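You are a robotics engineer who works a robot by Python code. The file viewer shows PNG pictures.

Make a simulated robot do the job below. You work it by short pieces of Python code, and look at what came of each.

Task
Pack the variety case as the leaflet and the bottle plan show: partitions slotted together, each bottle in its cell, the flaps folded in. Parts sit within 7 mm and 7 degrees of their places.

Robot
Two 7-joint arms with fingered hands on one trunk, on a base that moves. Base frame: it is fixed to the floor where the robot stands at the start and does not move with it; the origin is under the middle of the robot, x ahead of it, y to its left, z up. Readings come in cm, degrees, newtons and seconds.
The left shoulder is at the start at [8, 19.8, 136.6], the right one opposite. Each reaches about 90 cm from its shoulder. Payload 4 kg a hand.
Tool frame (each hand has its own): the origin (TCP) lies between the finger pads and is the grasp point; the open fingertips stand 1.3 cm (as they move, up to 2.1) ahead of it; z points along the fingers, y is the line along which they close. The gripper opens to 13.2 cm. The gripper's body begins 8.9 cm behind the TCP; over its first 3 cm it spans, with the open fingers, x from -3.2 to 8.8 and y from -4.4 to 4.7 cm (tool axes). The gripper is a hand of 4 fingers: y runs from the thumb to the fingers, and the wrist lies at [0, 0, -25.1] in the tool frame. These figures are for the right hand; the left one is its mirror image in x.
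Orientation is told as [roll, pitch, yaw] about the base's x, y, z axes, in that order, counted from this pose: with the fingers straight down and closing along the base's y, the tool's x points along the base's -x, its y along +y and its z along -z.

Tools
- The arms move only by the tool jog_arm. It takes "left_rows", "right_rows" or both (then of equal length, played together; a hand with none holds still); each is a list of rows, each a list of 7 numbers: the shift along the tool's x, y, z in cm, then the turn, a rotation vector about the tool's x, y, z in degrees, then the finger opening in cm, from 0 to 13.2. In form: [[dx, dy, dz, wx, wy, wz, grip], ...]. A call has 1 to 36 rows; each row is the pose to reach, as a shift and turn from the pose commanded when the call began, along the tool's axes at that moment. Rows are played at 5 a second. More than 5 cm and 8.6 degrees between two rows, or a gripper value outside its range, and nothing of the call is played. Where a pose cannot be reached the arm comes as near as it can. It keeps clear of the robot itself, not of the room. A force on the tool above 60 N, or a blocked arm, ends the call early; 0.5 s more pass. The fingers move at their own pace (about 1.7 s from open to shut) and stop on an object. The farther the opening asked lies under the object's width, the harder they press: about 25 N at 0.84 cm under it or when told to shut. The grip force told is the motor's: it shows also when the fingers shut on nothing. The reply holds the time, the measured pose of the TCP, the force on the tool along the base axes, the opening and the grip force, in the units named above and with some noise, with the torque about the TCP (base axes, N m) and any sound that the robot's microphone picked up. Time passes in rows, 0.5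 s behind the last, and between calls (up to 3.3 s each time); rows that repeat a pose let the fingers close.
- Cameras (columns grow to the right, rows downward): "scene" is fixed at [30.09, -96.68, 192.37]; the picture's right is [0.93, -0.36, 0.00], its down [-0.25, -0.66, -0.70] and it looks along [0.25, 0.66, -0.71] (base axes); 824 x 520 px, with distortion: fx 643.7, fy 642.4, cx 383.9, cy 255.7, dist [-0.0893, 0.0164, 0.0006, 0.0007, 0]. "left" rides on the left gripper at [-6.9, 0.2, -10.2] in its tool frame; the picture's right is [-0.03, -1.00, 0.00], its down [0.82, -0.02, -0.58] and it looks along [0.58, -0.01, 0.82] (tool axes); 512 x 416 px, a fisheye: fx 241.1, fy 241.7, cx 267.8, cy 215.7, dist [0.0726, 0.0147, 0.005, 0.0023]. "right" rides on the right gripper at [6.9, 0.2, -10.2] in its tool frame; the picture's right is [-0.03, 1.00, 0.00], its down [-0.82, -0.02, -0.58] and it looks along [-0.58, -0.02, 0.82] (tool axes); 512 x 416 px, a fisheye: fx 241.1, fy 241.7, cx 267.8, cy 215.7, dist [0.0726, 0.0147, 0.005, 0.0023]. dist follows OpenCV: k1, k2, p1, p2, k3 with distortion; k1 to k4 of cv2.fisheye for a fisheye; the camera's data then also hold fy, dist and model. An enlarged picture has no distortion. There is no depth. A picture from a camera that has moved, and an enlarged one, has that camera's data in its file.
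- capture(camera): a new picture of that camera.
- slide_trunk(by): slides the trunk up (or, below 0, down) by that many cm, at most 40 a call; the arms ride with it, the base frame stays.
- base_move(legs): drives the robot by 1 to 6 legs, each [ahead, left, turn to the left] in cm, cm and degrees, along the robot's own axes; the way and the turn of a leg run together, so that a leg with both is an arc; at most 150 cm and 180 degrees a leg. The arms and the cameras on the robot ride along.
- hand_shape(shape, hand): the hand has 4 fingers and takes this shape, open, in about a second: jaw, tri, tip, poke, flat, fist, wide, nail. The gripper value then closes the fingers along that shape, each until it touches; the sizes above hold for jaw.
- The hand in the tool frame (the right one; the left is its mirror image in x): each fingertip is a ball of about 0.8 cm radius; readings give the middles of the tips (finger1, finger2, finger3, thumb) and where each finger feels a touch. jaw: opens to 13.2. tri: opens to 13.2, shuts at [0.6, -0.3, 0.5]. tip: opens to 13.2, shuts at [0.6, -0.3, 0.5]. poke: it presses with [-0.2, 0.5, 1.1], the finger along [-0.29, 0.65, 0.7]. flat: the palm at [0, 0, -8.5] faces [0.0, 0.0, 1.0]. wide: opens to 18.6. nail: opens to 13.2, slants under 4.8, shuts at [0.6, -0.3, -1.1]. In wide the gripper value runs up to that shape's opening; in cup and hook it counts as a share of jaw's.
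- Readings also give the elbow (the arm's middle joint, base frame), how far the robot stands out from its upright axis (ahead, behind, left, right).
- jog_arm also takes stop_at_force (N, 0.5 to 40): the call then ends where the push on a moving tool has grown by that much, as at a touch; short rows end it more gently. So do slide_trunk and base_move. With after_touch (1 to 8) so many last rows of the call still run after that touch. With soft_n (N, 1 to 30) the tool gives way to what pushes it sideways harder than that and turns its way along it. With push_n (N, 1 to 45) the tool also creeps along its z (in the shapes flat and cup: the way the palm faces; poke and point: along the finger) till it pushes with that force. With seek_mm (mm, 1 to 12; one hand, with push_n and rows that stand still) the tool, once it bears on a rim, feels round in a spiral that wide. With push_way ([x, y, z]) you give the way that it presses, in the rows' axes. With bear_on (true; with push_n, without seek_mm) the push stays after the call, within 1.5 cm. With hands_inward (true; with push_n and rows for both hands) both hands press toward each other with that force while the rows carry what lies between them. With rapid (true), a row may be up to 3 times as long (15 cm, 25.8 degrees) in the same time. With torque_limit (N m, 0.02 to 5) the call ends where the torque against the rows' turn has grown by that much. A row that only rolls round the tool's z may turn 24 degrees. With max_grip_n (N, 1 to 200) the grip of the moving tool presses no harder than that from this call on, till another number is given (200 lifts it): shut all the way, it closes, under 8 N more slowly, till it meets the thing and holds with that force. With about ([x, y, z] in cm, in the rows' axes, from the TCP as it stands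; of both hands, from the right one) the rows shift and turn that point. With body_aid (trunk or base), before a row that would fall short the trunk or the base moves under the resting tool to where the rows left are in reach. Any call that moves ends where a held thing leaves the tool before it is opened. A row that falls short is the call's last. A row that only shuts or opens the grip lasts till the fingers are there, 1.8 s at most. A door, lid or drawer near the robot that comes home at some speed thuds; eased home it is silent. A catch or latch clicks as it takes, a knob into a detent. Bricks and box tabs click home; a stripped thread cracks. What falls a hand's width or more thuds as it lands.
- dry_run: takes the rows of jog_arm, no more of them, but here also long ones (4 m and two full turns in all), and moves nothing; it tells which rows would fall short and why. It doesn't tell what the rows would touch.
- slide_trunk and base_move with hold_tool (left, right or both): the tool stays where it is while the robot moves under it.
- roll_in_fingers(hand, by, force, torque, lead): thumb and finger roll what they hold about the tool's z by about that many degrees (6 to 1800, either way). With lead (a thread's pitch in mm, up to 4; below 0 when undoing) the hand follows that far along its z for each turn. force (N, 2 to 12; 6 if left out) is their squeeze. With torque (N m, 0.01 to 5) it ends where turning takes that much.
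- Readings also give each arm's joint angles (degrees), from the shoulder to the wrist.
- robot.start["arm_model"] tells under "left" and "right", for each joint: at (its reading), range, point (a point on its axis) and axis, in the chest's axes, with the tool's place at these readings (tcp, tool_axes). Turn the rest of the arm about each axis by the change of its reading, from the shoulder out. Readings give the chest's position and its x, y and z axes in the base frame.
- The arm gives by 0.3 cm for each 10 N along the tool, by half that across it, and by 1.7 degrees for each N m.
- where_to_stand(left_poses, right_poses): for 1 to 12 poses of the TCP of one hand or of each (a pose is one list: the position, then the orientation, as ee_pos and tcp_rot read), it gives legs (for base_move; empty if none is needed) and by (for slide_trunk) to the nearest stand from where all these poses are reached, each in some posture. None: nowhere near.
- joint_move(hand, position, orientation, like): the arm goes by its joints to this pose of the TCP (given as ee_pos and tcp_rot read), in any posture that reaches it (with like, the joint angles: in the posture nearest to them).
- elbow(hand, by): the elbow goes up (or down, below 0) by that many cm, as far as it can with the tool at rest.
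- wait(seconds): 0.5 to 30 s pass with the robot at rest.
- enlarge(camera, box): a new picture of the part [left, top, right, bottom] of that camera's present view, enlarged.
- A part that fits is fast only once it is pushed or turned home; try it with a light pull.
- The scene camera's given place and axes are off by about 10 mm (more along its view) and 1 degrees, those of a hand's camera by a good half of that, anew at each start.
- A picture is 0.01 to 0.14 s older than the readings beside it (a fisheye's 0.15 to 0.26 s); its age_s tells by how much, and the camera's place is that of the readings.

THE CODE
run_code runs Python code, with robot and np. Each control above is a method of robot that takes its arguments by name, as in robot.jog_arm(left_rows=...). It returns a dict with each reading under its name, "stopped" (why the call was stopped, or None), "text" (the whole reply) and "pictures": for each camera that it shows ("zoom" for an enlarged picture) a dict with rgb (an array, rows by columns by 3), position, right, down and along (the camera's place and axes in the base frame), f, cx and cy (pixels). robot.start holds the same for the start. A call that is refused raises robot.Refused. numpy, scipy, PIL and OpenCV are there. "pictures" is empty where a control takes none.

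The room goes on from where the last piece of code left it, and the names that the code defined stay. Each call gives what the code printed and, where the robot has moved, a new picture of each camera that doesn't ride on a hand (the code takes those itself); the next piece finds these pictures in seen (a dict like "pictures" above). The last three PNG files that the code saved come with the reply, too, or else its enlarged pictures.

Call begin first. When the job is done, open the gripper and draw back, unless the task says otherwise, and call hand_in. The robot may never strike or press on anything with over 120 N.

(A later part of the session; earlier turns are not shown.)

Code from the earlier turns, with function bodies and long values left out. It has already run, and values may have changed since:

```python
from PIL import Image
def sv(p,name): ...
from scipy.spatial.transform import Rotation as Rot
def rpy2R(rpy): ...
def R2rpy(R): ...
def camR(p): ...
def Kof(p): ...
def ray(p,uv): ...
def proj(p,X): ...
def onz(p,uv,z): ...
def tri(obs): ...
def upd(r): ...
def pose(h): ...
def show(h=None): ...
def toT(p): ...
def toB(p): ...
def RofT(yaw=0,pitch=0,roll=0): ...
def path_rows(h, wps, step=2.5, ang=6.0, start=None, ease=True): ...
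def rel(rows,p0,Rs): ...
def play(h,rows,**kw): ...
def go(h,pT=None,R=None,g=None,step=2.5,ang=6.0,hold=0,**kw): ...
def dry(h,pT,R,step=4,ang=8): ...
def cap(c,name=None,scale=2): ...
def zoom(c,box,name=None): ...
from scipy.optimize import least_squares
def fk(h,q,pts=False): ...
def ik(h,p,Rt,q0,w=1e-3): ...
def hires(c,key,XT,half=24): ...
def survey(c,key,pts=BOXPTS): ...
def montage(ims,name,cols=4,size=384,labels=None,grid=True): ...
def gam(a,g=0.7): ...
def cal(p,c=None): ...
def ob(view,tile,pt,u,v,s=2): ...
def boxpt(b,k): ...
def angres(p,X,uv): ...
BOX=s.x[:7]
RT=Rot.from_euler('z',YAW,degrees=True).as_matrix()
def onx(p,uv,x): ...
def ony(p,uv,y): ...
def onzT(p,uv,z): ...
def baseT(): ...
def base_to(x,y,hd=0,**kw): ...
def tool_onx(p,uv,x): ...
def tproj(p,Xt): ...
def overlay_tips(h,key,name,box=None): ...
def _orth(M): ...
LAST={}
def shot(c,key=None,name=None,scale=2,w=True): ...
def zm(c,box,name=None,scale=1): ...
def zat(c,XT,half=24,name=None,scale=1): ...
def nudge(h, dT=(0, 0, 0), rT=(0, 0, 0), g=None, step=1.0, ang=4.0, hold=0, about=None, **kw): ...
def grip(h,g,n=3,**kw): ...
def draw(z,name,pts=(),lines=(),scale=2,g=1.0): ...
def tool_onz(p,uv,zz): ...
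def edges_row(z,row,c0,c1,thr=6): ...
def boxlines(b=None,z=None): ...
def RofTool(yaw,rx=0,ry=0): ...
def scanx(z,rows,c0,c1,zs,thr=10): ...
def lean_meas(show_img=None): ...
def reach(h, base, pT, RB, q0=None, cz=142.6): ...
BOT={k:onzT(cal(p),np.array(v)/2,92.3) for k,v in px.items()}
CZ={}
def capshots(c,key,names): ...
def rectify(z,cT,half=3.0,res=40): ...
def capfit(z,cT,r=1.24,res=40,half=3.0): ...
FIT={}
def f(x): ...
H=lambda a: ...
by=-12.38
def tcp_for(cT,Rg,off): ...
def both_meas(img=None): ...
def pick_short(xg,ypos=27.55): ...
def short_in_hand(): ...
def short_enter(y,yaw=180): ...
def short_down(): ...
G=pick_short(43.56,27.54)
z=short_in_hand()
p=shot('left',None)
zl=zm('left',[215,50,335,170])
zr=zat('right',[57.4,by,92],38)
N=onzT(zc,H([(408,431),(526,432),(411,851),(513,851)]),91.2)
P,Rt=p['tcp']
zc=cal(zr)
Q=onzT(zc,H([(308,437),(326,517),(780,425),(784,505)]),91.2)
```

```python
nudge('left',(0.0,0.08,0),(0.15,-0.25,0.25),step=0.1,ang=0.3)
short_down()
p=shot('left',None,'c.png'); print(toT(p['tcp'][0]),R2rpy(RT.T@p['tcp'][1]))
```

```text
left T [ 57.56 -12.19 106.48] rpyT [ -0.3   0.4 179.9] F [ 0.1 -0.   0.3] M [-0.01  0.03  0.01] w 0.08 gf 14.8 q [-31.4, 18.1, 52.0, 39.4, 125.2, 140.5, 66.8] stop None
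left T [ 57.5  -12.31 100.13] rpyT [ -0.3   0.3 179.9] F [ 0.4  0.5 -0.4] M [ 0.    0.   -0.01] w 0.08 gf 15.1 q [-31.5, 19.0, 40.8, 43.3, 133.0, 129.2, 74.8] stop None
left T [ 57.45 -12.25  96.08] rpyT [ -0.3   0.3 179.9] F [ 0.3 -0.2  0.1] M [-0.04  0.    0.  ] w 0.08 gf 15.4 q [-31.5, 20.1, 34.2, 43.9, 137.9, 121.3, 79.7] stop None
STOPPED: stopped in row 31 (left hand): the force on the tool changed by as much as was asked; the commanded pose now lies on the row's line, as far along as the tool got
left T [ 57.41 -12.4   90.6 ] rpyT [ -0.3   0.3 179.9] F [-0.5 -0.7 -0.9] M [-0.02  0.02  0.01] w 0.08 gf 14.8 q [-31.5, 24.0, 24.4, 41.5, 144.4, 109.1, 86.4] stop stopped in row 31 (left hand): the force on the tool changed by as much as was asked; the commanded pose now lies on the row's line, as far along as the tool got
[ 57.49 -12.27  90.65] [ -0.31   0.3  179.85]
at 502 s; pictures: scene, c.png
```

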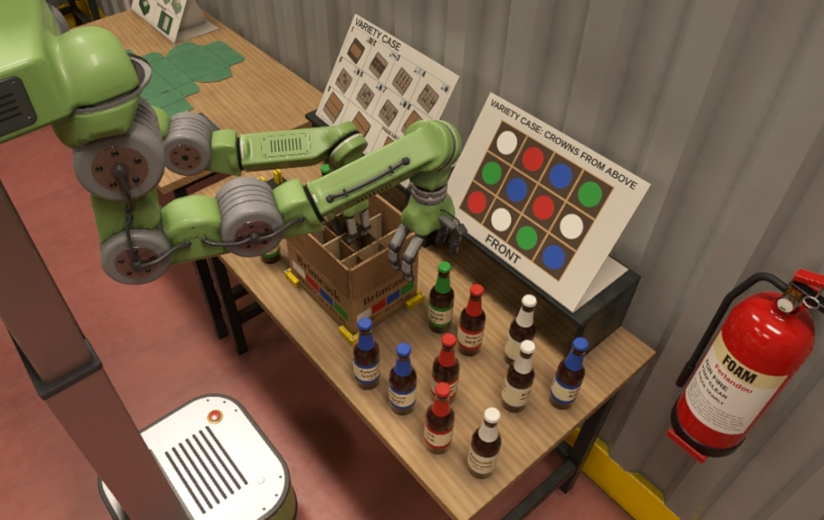

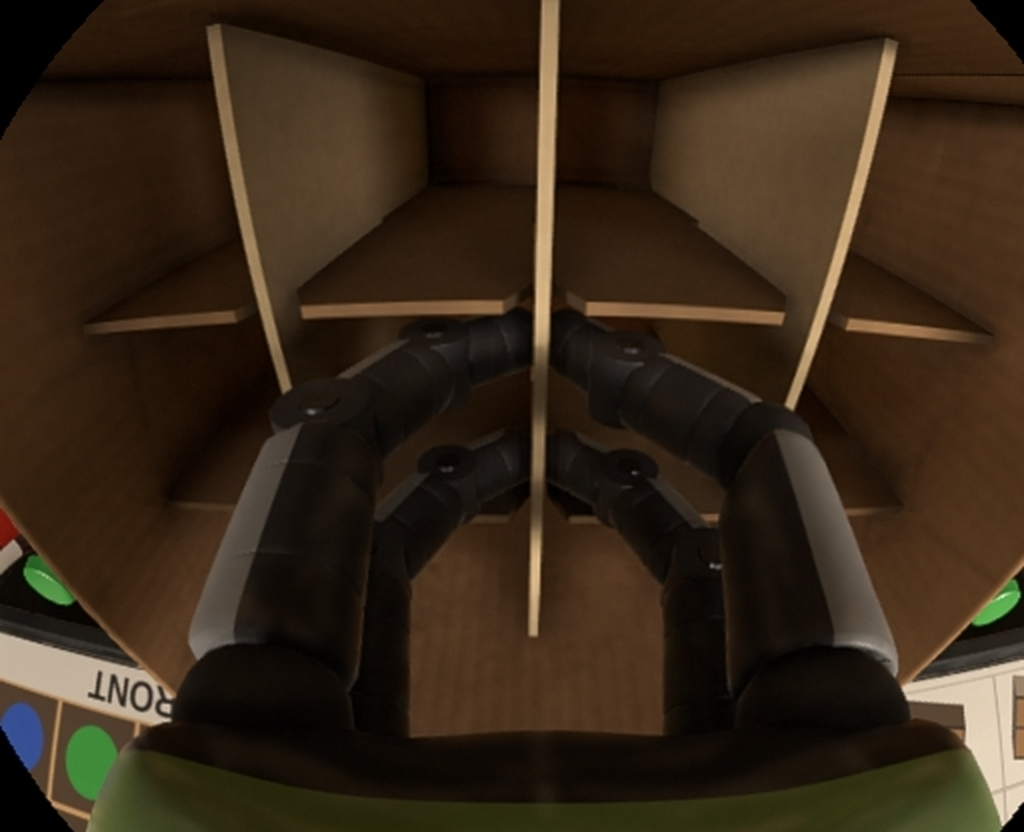

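```python
grip('left',0.0,n=2,max_grip_n=3)
grip('left',0.7,n=3); grip('left',1.8,n=3)
nudge('left',(0,0,4),step=0.5)
go('left',[60,-12.3,106],RofT(180),step=1.5,g=13.2,hold=5) if False else go('left',[60,-12.3,106],RofT(180),step=1.5)
grip('left',13.2,n=3)
p=shot('left','Lgrid',None); zg=zm('left',[130,10,400,240]); draw(zg,'a.png',g=0.7)
go('left',[60,14,112],RofT(180,-25),step=2); show('left')
p=shot('left',None,'b.png')
```

```text
!! off target by 3.84 cm 3.8 deg
left T [ 60.1   10.32 110.91] rpyT [  0.1 -21.2 180. ] F [-0.5 -0.2 -0.5] M [0.   0.01 0.  ] w 13.17 gf 0.0 q [-4.6, 34.3, 61.8, 0.9, 108.6, 163.1, 21.7] stop None
at 517 s; pictures: scene, a.png, b.png
```

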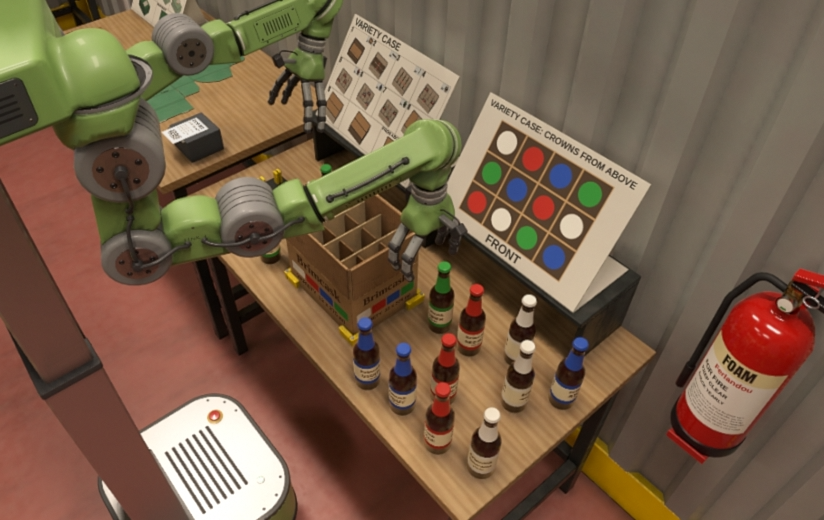

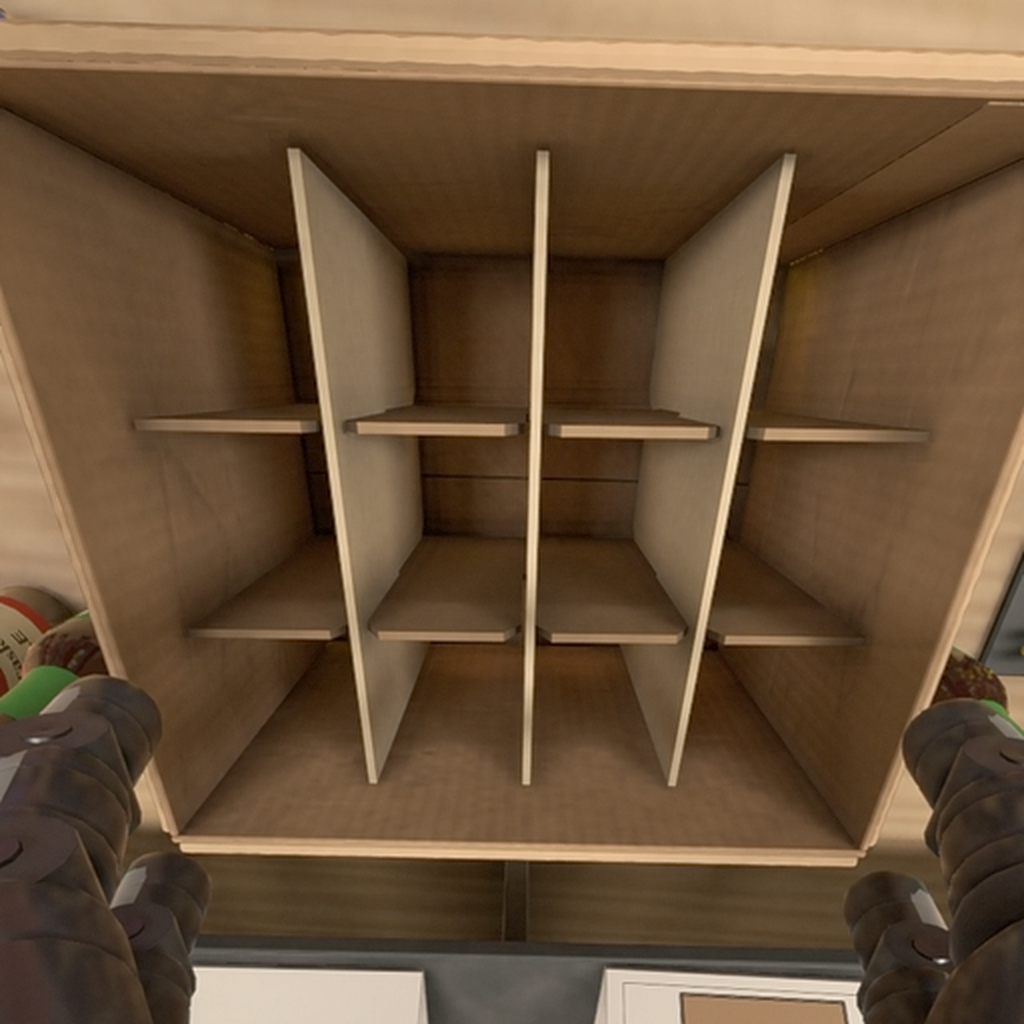

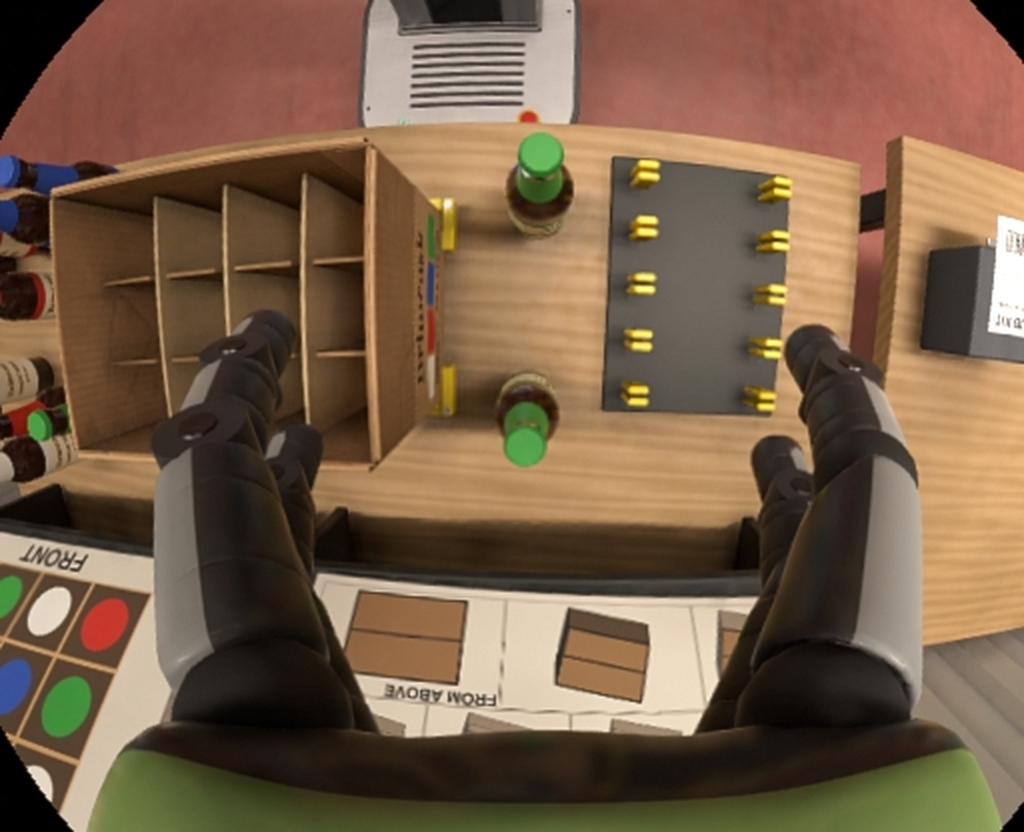

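```python
for k in('G2','G3'):
    zc_=zat('left',[BOT[k][0],BOT[k][1],92.4],20); X,sc,v=capfit(zc_,np.array([BOT[k][0],BOT[k][1],92.4]),1.27); print(k,X,sc); CZ[('La',k)]=zc_; FIT[('La',k)]=(proj(cal(zc_),toB(X)),sc); BOT[k]=X
go('left',[62,12,110],RofT(180,0),step=2)
shot('left')
for k in('G2','G3'):
    zc_=zat('left',BOT[k],20); X,sc,v=capfit(zc_,BOT[k],1.27); X2,e=tri([(cal(zc_),proj(cal(zc_),toB(X))),(cal(CZ[('La',k)]),FIT[('La',k)][0])]); print(k,X,sc,toT(X2),e)
go('left',[66,12,112],RofT(180,28),step=2); show('left')
p=shot('left',None)
z=zm('left',[140,150,400,370]); Image.fromarray(z['rgb'][::-1,::-1]).resize((1024,1024),Image.LANCZOS).save('a.png')
zc=cal(zg)
print(onzT(zc,H([(294,150),(373,782),(543,152),(526,784),(789,155),(673,785),(137,425),(926,436),(191,633),(860,640)]),91.2))
```

```text
G2 [47.61 10.06 92.4 ] 0.77747333
G3 [66.46  9.56 92.4 ] 0.78124565
G2 [48.17 10.32 92.4 ] 0.37572882 [48.6  10.26 94.83] [0.28 0.28]
G3 [66.5   9.65 92.4 ] 0.77367795 [66.52  9.6  92.27] [0.05 0.05]
left T [ 65.99  12.01 112.  ] rpyT [  -0.3   28.  -179.7] F [ 0.6  0.2 -0.5] M [ 0.   -0.02  0.02] w 13.17 gf 0.1 q [-4.2, -7.0, 65.0, 65.7, 138.2, 117.6, 54.2] stop None
[[ 48.37 -18.73  91.2 ]
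 [ 66.83 -18.59  91.2 ]
 [ 48.25 -12.28  91.2 ]
 [ 66.73 -12.21  91.2 ]
 [ 48.14  -5.91  91.2 ]
 [ 66.59  -6.09  91.2 ]
 [ 54.5  -24.64  91.2 ]
 [ 54.14  -0.11  91.2 ]
 [ 60.87 -24.61  91.2 ]
 [ 60.44  -0.2   91.2 ]]
at 521 s; pictures: scene, a.png
```

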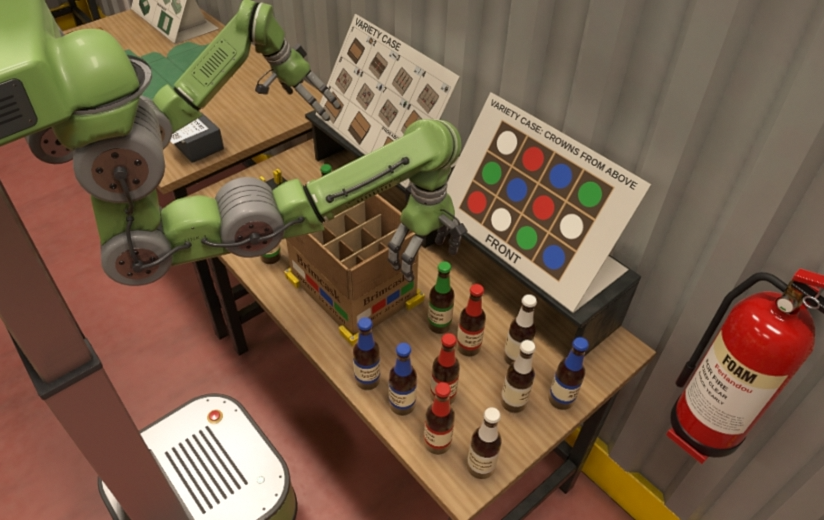

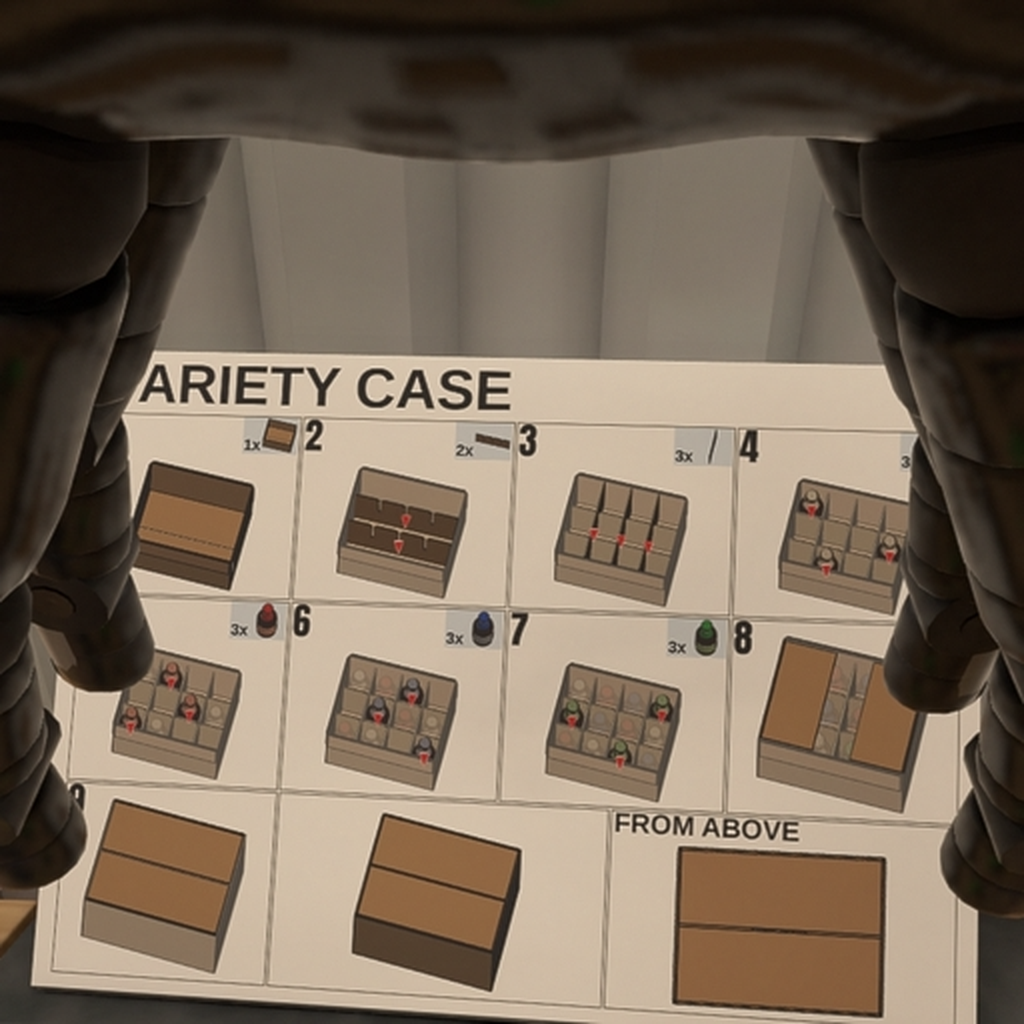

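```python
go('left',[58,22,110],RofT(150,0),step=2)
BOT['G2']=np.array([47.65,10.1,92.35]); BOT['G3']=np.array([66.5,9.6,92.35])
pr=shot('right',None,'b.png')
zb=zat('right',[BOT['W3'][0],BOT['W3'][1],85],58); draw(zb,'a.png',g=0.8)
zs=zm('scene',[455,400,515,485],'c.png')
```

```text
at 523 s; pictures: scene, b.png, a.png, c.png
```

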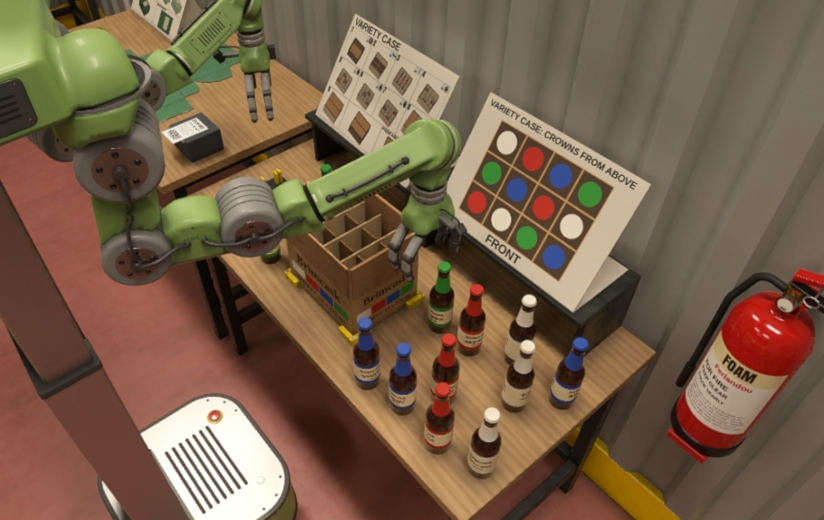

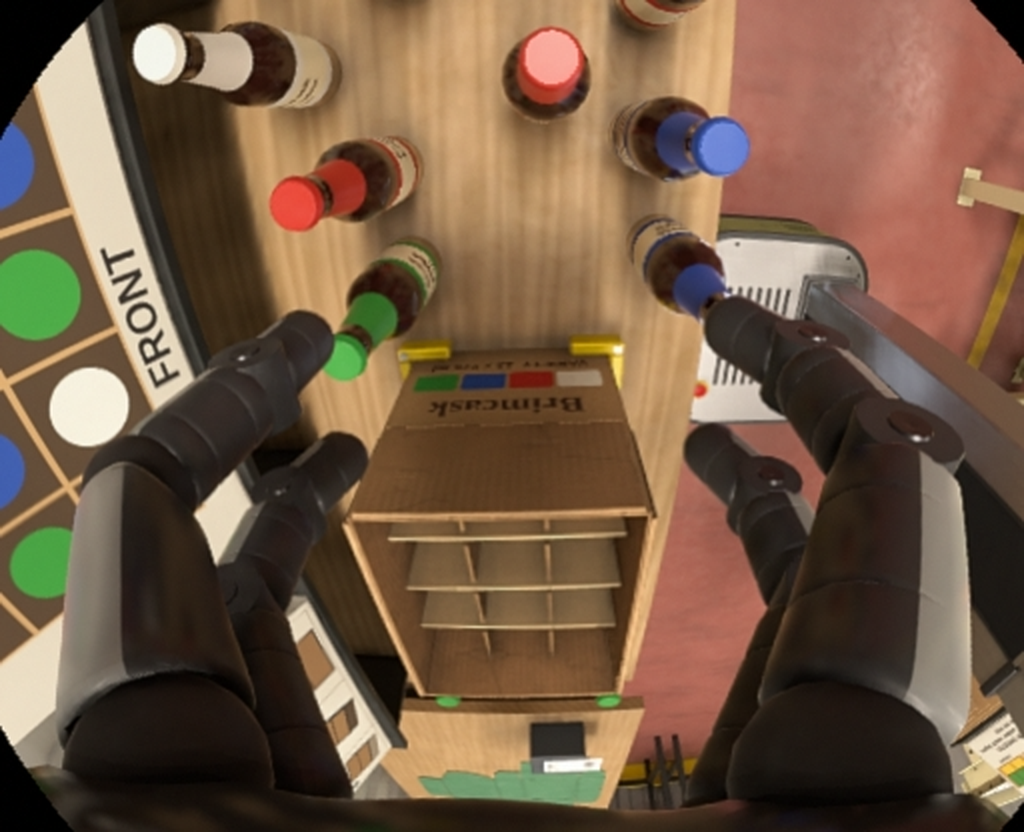

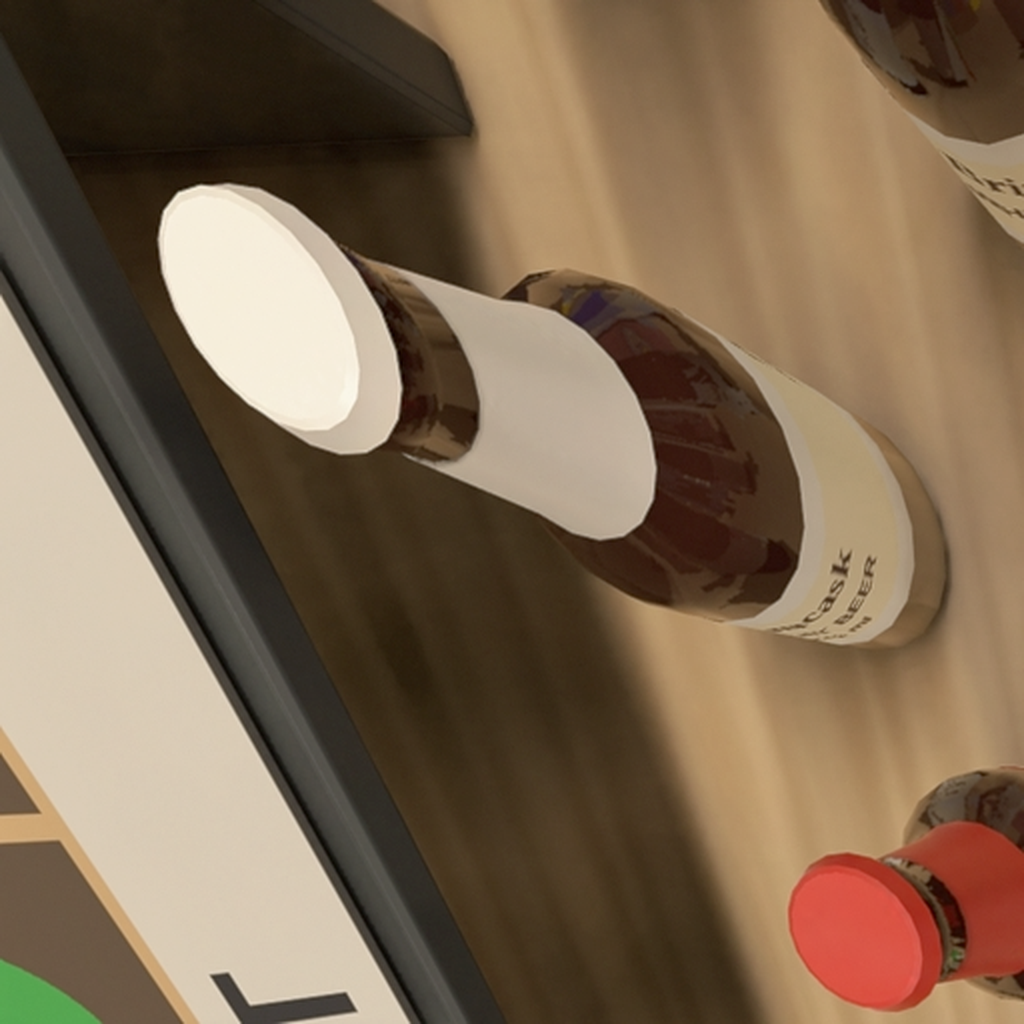

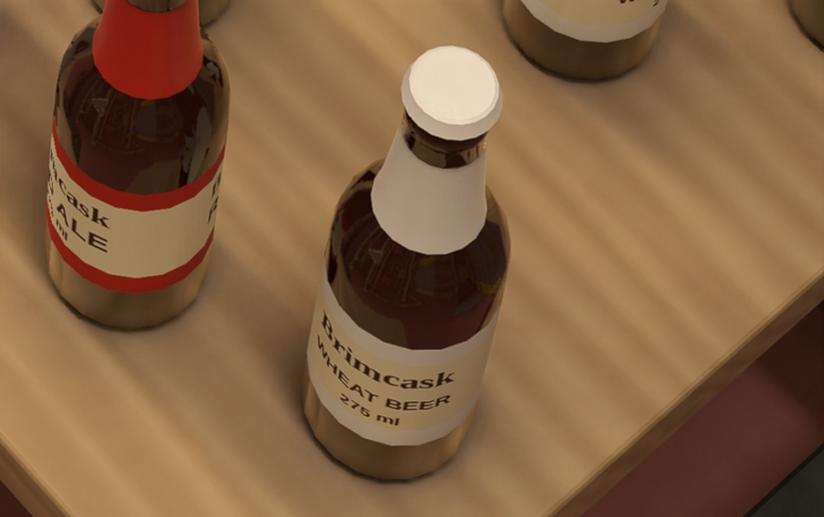

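```python
zc=cal(zb); X,sc,v=capfit(zb,BOT['W3'],1.27); print(X,sc)
def axdist(zc,uv,c):
    out=[]
    for d in toT(np.atleast_2d(ray(zc,uv))):
        o=toT(zc['position']); t=((c[:2]-o[:2])@d[:2])/(d[:2]@d[:2]); Q=o+t*d; out.append((np.linalg.norm(Q[:2]-c[:2]),Q[2]-c[2]))
    return np.array(out)
print(axdist(zc,H([(720,335),(720,621),(860,422),(860,648),(400,270),(410,458),(500,300),(540,512),(245,187),(345,453),(352,252),(385,446)]),X))
# near-side points: crown lower rim, label edges, heel
o=toT(zc['position']); u=(o[:2]-X[:2])/np.linalg.norm(o[:2]-X[:2])
def nearside(uv,r):
    d=toT(ray(zc,H(uv))); a=d[:2]@d[:2]; b=2*(o[:2]-X[:2])@d[:2]; c=(o[:2]-X[:2])@(o[:2]-X[:2])-r*r; t=(-b-np.sqrt(b*b-4*a*c))/(2*a); return o[2]+t*d[2]-X[2]
print('crown rim',nearside((400,365),1.5),'neck label top',nearside((478,400),1.3),'heel',nearside((947,560),2.8))
```

```text
[ 72.87 -52.35  92.63] 0.7996253
[[  2.83 -12.21]
 [  2.79 -11.31]
 [  2.71 -19.54]
 [  2.81 -19.22]
 [  1.3   -2.88]
 [  1.26  -2.3 ]
 [  1.54  -5.23]
 [  1.53  -5.48]
 [  1.42  -0.06]
 [  1.44  -0.83]
 [  1.24  -1.91]
 [  1.19  -1.78]]
crown rim -0.5216059859924798 neck label top -2.473122990798288 heel -19.857136819269698
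at 523 s; pictures: none, as the robot has not moved
```

```python
go('left',[53,43,110],RofT(120,0),step=2.5); show('left')
go('right',[58,-40,107],RofT(0),step=2.5,g=4.2)
base_to(5,-26); show()
ZCAP={'right':92.63,'left':92.35}
def look_cap(h,k,name=None):
    p=shot(h); c=np.array([BOT[k][0],BOT[k][1],ZCAP[h]]); z=zat(h,c,34); X,sc,v=capfit(z,c,1.27)
    print(k,'cap',X,'score %.2f'%sc,'tcp',toT(p['tcp'][0]),R2rpy(RT.T@p['tcp'][1]))
    if name: Image.fromarray(v).resize((480,480)).save(name)
    return X,sc
go('right',[BOT['W2'][0],BOT['W2'][1],101],RofT(0),step=2); show('right')
X,sc=look_cap('right','W2','a.png'); shot('right',None,'b.png',w=False)
```

```text
left T [ 53.08  42.91 110.13] rpyT [  0.2  -0.1 120.2] F [0.5 0.2 0.7] M [ 0.03 -0.    0.03] w 13.17 gf 0.0 q [34.6, 7.1, 82.6, 17.5, 128.2, 137.0, -56.3] stop None
base (array([  4.72, -27.22]), np.float64(0.009291113064978873))
left T [ 53.15  20.94 110.07] rpyT [  0.1  -0.4 120.2] F [ 0.7 -0.9  0. ] M [ 0.03 -0.    0.  ] w 13.17 gf 0.1 q [34.8, 7.2, 81.9, 17.8, 128.7, 136.4, -56.1] stop None
right T [ 57.91 -62.09 106.65] rpyT [0.4 0.1 0.2] F [-1.  -0.7  0.2] M [0.05 0.   0.04] w 4.13 gf 0.0 q [18.8, 5.8, 61.3, 47.2, 116.7, 151.8, 7.8] stop None
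!! off target by 0.52 cm 0.4 deg
right T [ 64.15 -59.78 101.26] rpyT [-0.3  0.3  0.1] F [ 1.5 -0.8 -0.1] M [-0.02 -0.02  0.03] w 4.13 gf 0.2 q [14.8, 22.8, 36.0, 46.8, 130.1, 133.9, 25.4] stop None
W2 cap [ 63.98 -60.3   92.63] score 0.80 tcp [ 64.08 -59.68 101.3 ] [-0.3   0.19  0.1 ]
at 534 s; pictures: scene, a.png, b.png
```

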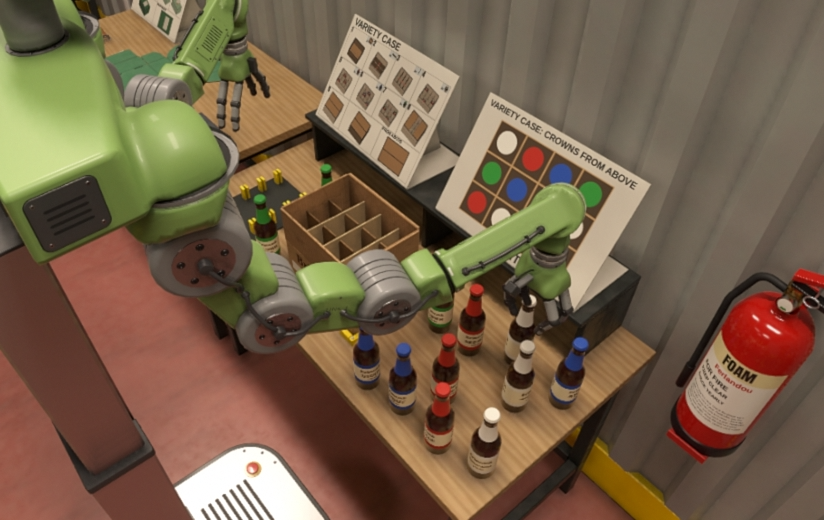

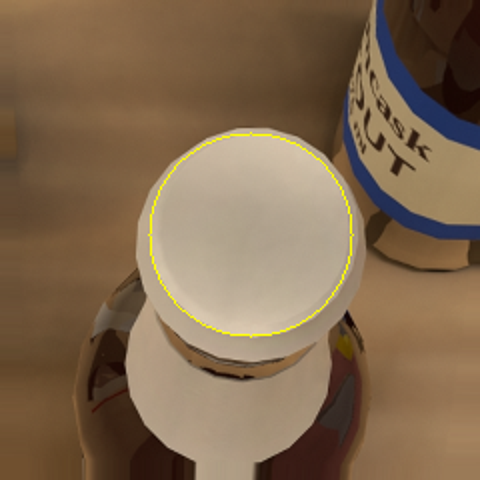

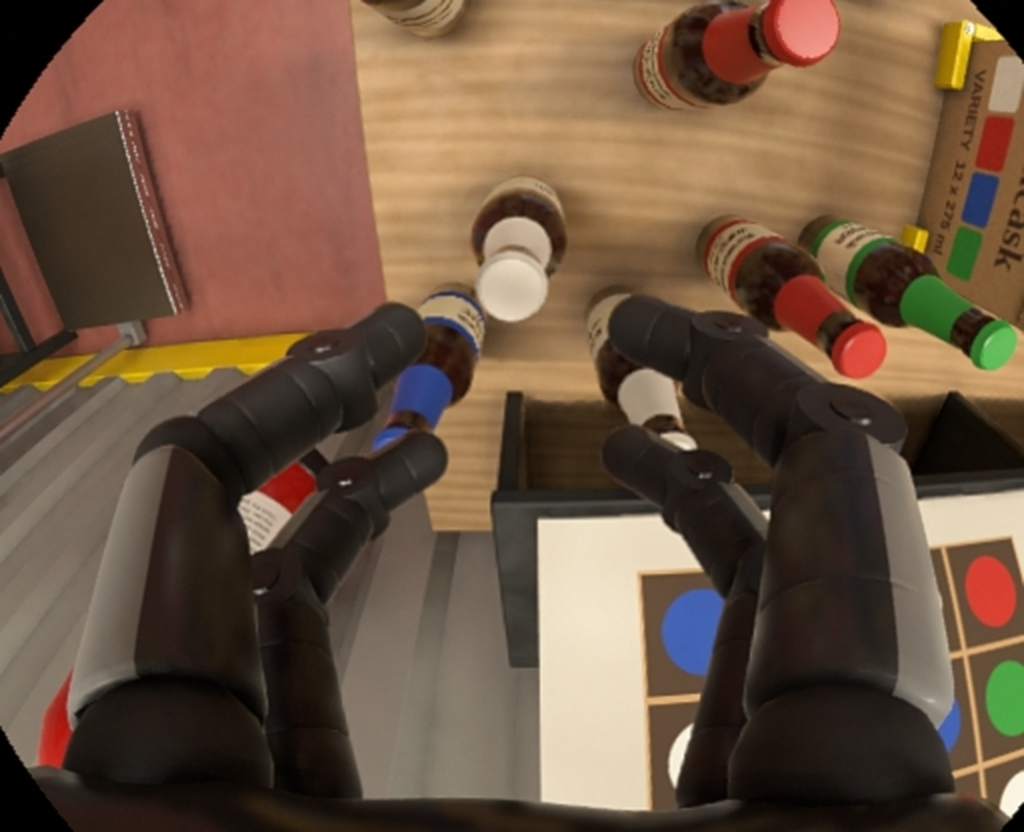

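```python
def fine(h,pT,Rg,key=None,**kw):
    p=LAST[h] if key=='last' else shot(h); P,Rt=p['tcp']
    d=np.array(pT)-toT(P); rv=np.degrees(toT(Rot.from_matrix(Rg@Rt.T).as_rotvec()))
    return nudge(h,d,rv,**kw)
fine('right',[X[0],X[1],96],RofT(0),'last',step=1.0)
X,sc=look_cap('right','W2')
fine('right',[X[0],X[1],91.85],RofT(0),'last',step=0.5,stop_at_force=4); show('right')
p=shot('right'); z=zm('right',[205,130,325,250]); draw(z,'a.png',scale=1)
r=grip('right',2.2,max_grip_n=20); r=grip('right',0.0,n=6,max_grip_n=20); print(r['right_width'],r['right_gripper_force'],r['right_fingertips'],r.get('right_touch'),r['right_mean force'])
p=shot('right'); z=zm('right',[205,130,325,250]); draw(z,'b.png'); print(toT(p['tcp'][0]))
```

```text
W2 cap [ 63.93 -60.22  92.63] score 0.58 tcp [ 64.   -60.24  95.98] [0.09 0.05 0.06]
right T [ 63.84 -60.26  91.83] rpyT [-0.2 -0.2 -0.4] F [ 0.7 -0.5  0.7] M [0.   0.   0.02] w 4.13 gf 0.1 q [15.7, 26.6, 20.7, 45.6, 142.8, 113.0, 37.6] stop None
0.01 14.6 [[1.87, 0.59, 0.48], [-1.85, 0.54, 0.36], [-1.89, -0.52, 0.4], [1.9, -0.4, 0.49]] None [0.23, 0.04, 0.18]
[ 63.96 -60.22  91.89]
at 544 s; pictures: scene, a.png, b.png
```

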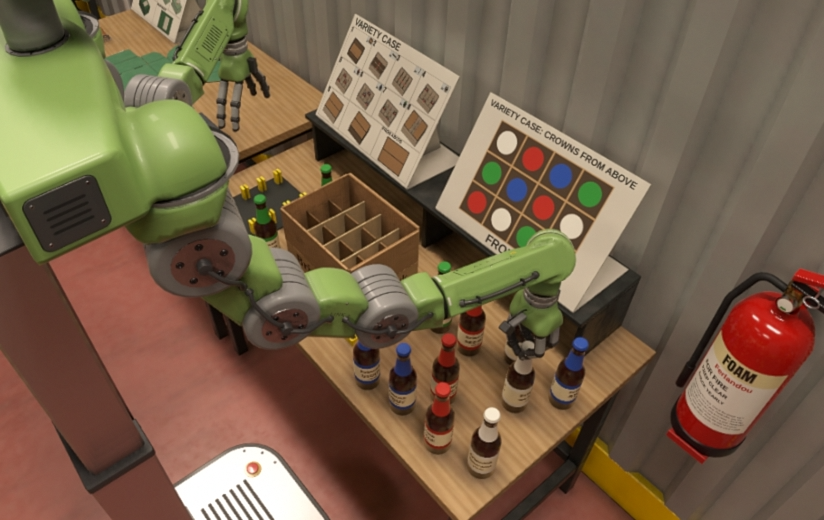

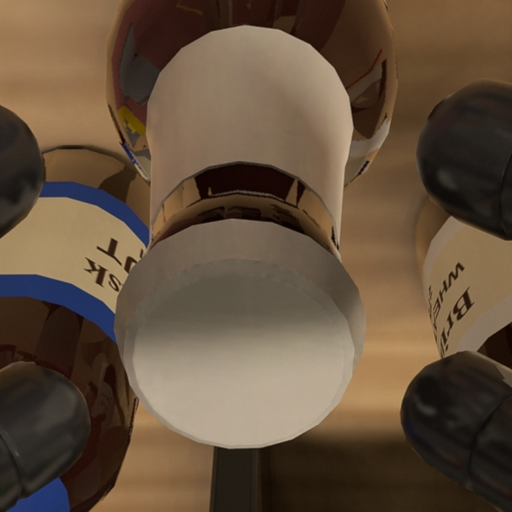

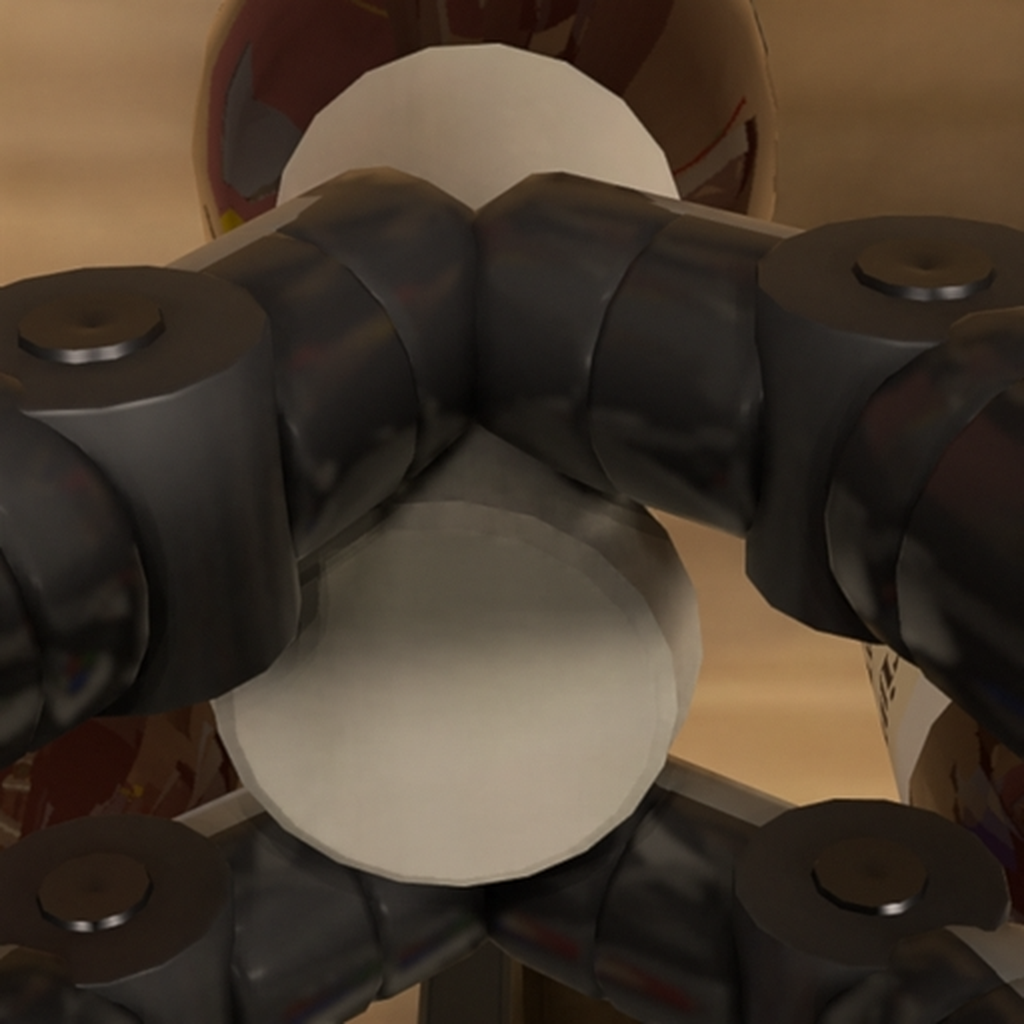

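```python
grip('right',0.0,n=3,max_grip_n=40)
for i in range(5):
    r=nudge('right',(0,0,0.25),step=0.1,hold=4); print(toT(r['right_ee_pos'])[2].round(2),r['right_mean force'],r['right_gripper_force'],r['right_fingertips'],r.get('right_touch'))
p=shot('right',None,'a.png'); z=zm('right',[205,90,325,250]); draw(z,'b.png'); print(toT(p['tcp'][0]))
```

```text
91.82 [0.0, 0.21, -2.85] 24.4 [[1.87, 0.59, 0.48], [-1.76, 0.55, 0.4], [-1.89, -0.52, 0.4], [1.9, -0.43, 0.38]] None
92.2 [0.02, -0.01, -4.17] 25.3 [[1.87, 0.59, 0.48], [-1.76, 0.55, 0.4], [-1.89, -0.52, 0.4], [1.9, -0.43, 0.38]] None
92.52 [0.0, -0.09, -4.52] 25.4 [[1.87, 0.59, 0.48], [-1.76, 0.55, 0.4], [-1.89, -0.52, 0.4], [1.9, -0.43, 0.38]] None
92.69 [0.03, 0.14, -4.54] 25.2 [[1.87, 0.59, 0.48], [-1.76, 0.55, 0.4], [-1.89, -0.52, 0.4], [1.9, -0.43, 0.38]] None
93.0 [0.08, 0.0, -4.65] 24.9 [[1.87, 0.59, 0.48], [-1.76, 0.55, 0.4], [-1.89, -0.52, 0.4], [1.9, -0.43, 0.38]] None
[ 63.83 -60.24  93.  ]
at 552 s; pictures: scene, a.png, b.png
```

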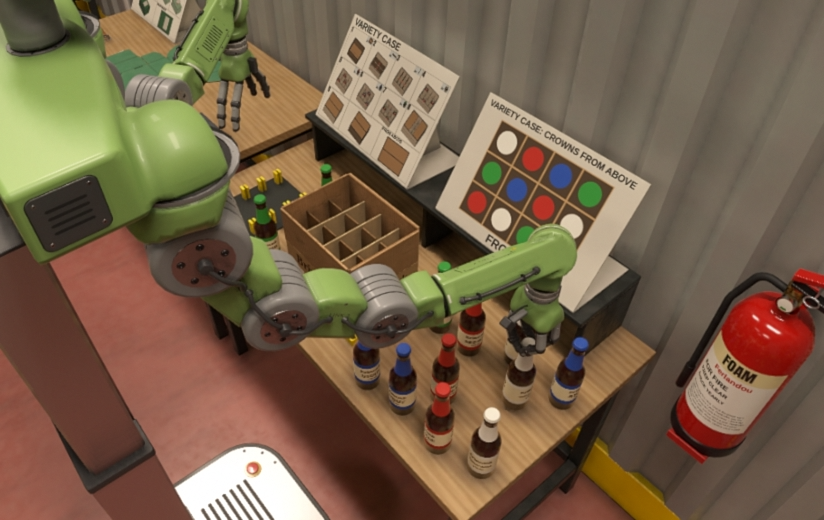

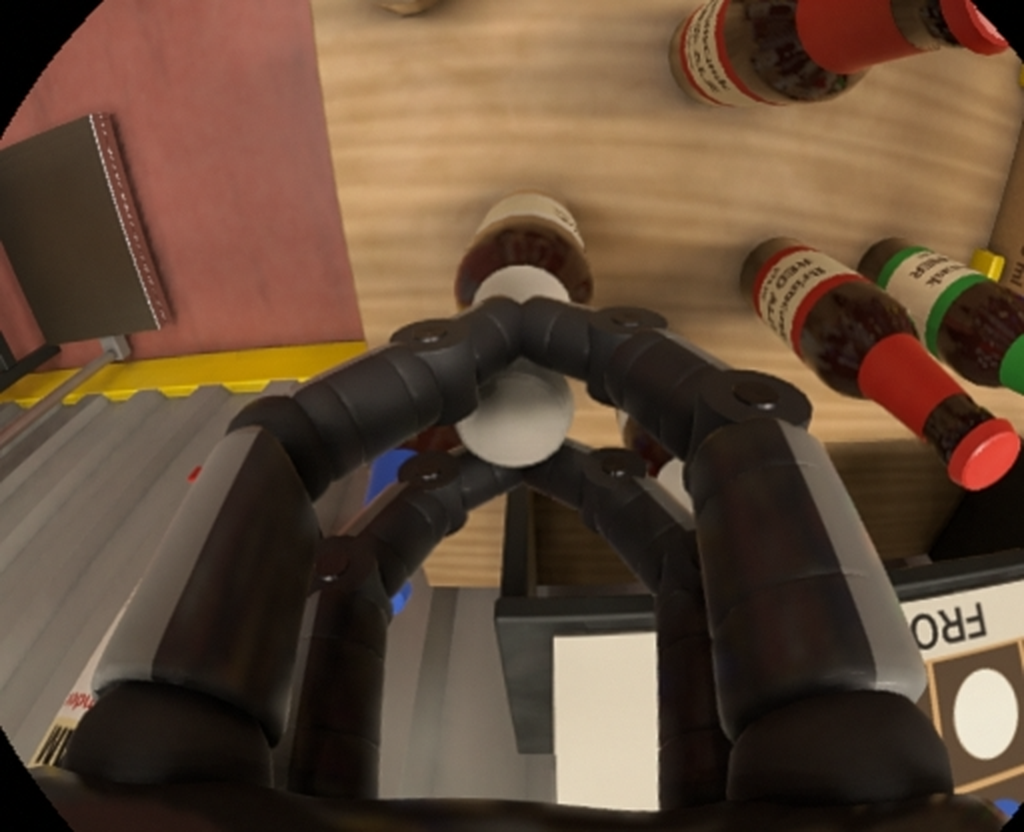

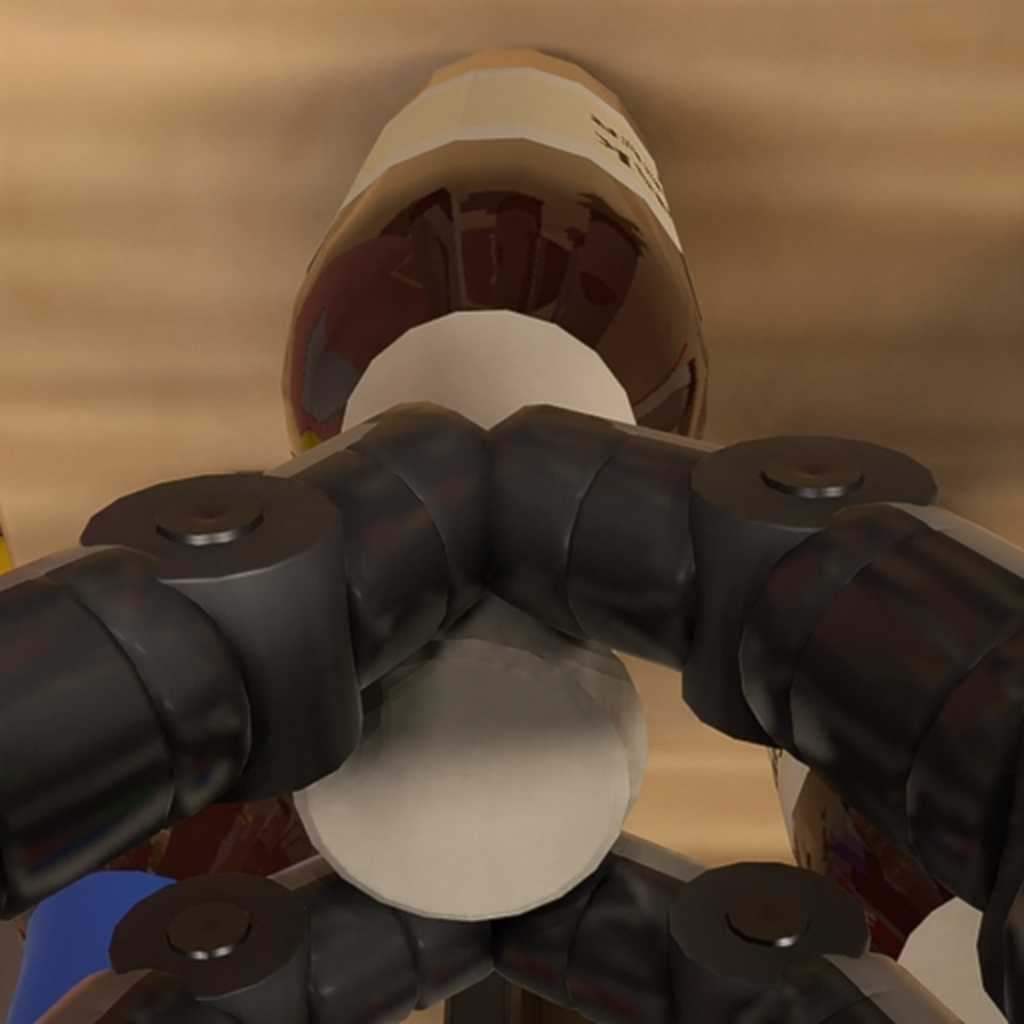

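```python
print('cap',tool_onz(z,H([(295,790),(632,790),(470,919),(465,640)]),-0.75))
print('heel apex',tool_onz(z,H([(525,50)]),18.8))
def circ(P,r):
    s=least_squares(lambda c:np.linalg.norm(P[:,:2]-c,axis=1)-r,[0,0]); return s.x,np.abs(s.fun).max()
heel=H([(436,72),(470,56),(525,50),(575,66),(612,98)]); lo=H([(420,100),(470,70),(525,66),(570,80),(615,118)]); up=H([(345,205),(400,162),(455,140),(525,139),(590,163),(645,205),(680,252)])
for nm,uv,zs in(('heel',heel,(18.5,19.1)),('lo',lo,(15.5,16,16.5)),('up',up,(10,10.5,11,11.5))):
    for zz in zs: print(nm,zz,circ(tool_onz(z,uv,zz),2.82))
```

```text
cap [[ 0.13 -1.48 -0.75]
 [ 0.06  1.1  -0.75]
 [-1.18 -0.2  -0.75]
 [ 1.38 -0.11 -0.75]]
heel apex [[ 2.75  0.38 18.8 ]]
heel 18.5 (array([-0.04,  0.01]), np.float64(0.03648939958983366))
heel 19.1 (array([-0.1 ,  0.01]), np.float64(0.0312583263277868))
lo 15.5 (array([0.08, 0.01]), np.float64(0.07650686024105635))
lo 16 (array([0.02, 0.01]), np.float64(0.0721826749713137))
lo 16.5 (array([-0.05,  0.  ]), np.float64(0.06757832779842321))
up 10 (array([ 0.02, -0.08]), np.float64(0.01945498650028643))
up 10.5 (array([-0.06, -0.08]), np.float64(0.031067008933934215))
up 11 (array([-0.13, -0.08]), np.float64(0.05220956016948897))
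up 11.5 (array([-0.2 , -0.08]), np.float64(0.07458871947782653))
at 552 s; pictures: none, as the robot has not moved
```

```python
CX=[51.1,57.4,63.68]; CY=[-2.95,-9.2,-15.5,-21.75]
def gridlines(z=91.2):
    L=[]
    for y in(-6.05,-12.33,-18.63): L.append(([48.2,y,z],[66.6,y,z]))
    for x in(54.26,60.54): L.append(([x-0.15,-0.1,z],[x+0.2,-24.6,z]))
    b=BOX.copy(); b[0]=57.4; b[1]=-12.36; b[6]=z+4.4
    return L+boxlines(b)[:4]
print(dry('right',[BOT['W2'][0],BOT['W2'][1],116.8],RofT(0)))
go('right',[63.9,-60.2,116.8],RofT(0),step=1.5); show('right')
print(dry('right',[CX[0],CY[1],116.8],RofT(0)))
go('right',[58,-32,116.8],RofT(0),step=1.5)
go('right',[CX[0],CY[1],116.8],RofT(0),step=1.5); show('right')
p=shot('right',None,'b.png'); z=zm('right',[185,50,345,210]); draw(z,'a.png',lines=gridlines(91.5),g=0.8); print(toT(p['tcp'][0]),R2rpy(RT.T@p['tcp'][1]))
```

```text
every row is in reach
right fingertips at the last pose, as now bent (base frame): [[78.3, -35.9, 116.4], [81.7, -34.8, 116.5], [82.1, -35.8, 116.5], [78.5, -36.9, 116.5]]
right T [ 64.13 -60.22 116.84] rpyT [-0.  -0.1 -0. ] F [ 0.4 -0.1 -5.6] M [ 0.01  0.03 -0.01] w 0.01 gf 24.8 q [15.6, 25.6, 67.1, 22.2, 115.9, 152.8, 10.2] stop None
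every row is in reach
right fingertips at the last pose, as now bent (base frame): [[49.0, 7.8, 116.4], [52.5, 8.9, 116.5], [52.8, 8.0, 116.5], [49.3, 6.8, 116.5]]
!! off target by 0.50 cm 0.5 deg
right T [ 51.34  -9.1  116.6 ] rpyT [0.2 0.  0.1] F [-0.3 -0.4 -5.8] M [ 0.03 -0.   -0.01] w 0.01 gf 24.8 q [-43.3, 25.0, 68.6, 20.7, 117.6, 150.9, 70.9] stop None
[ 51.29  -9.1  116.62] [-0.07 -0.35 -0.03]
at 566 s; pictures: scene, b.png, a.png
```

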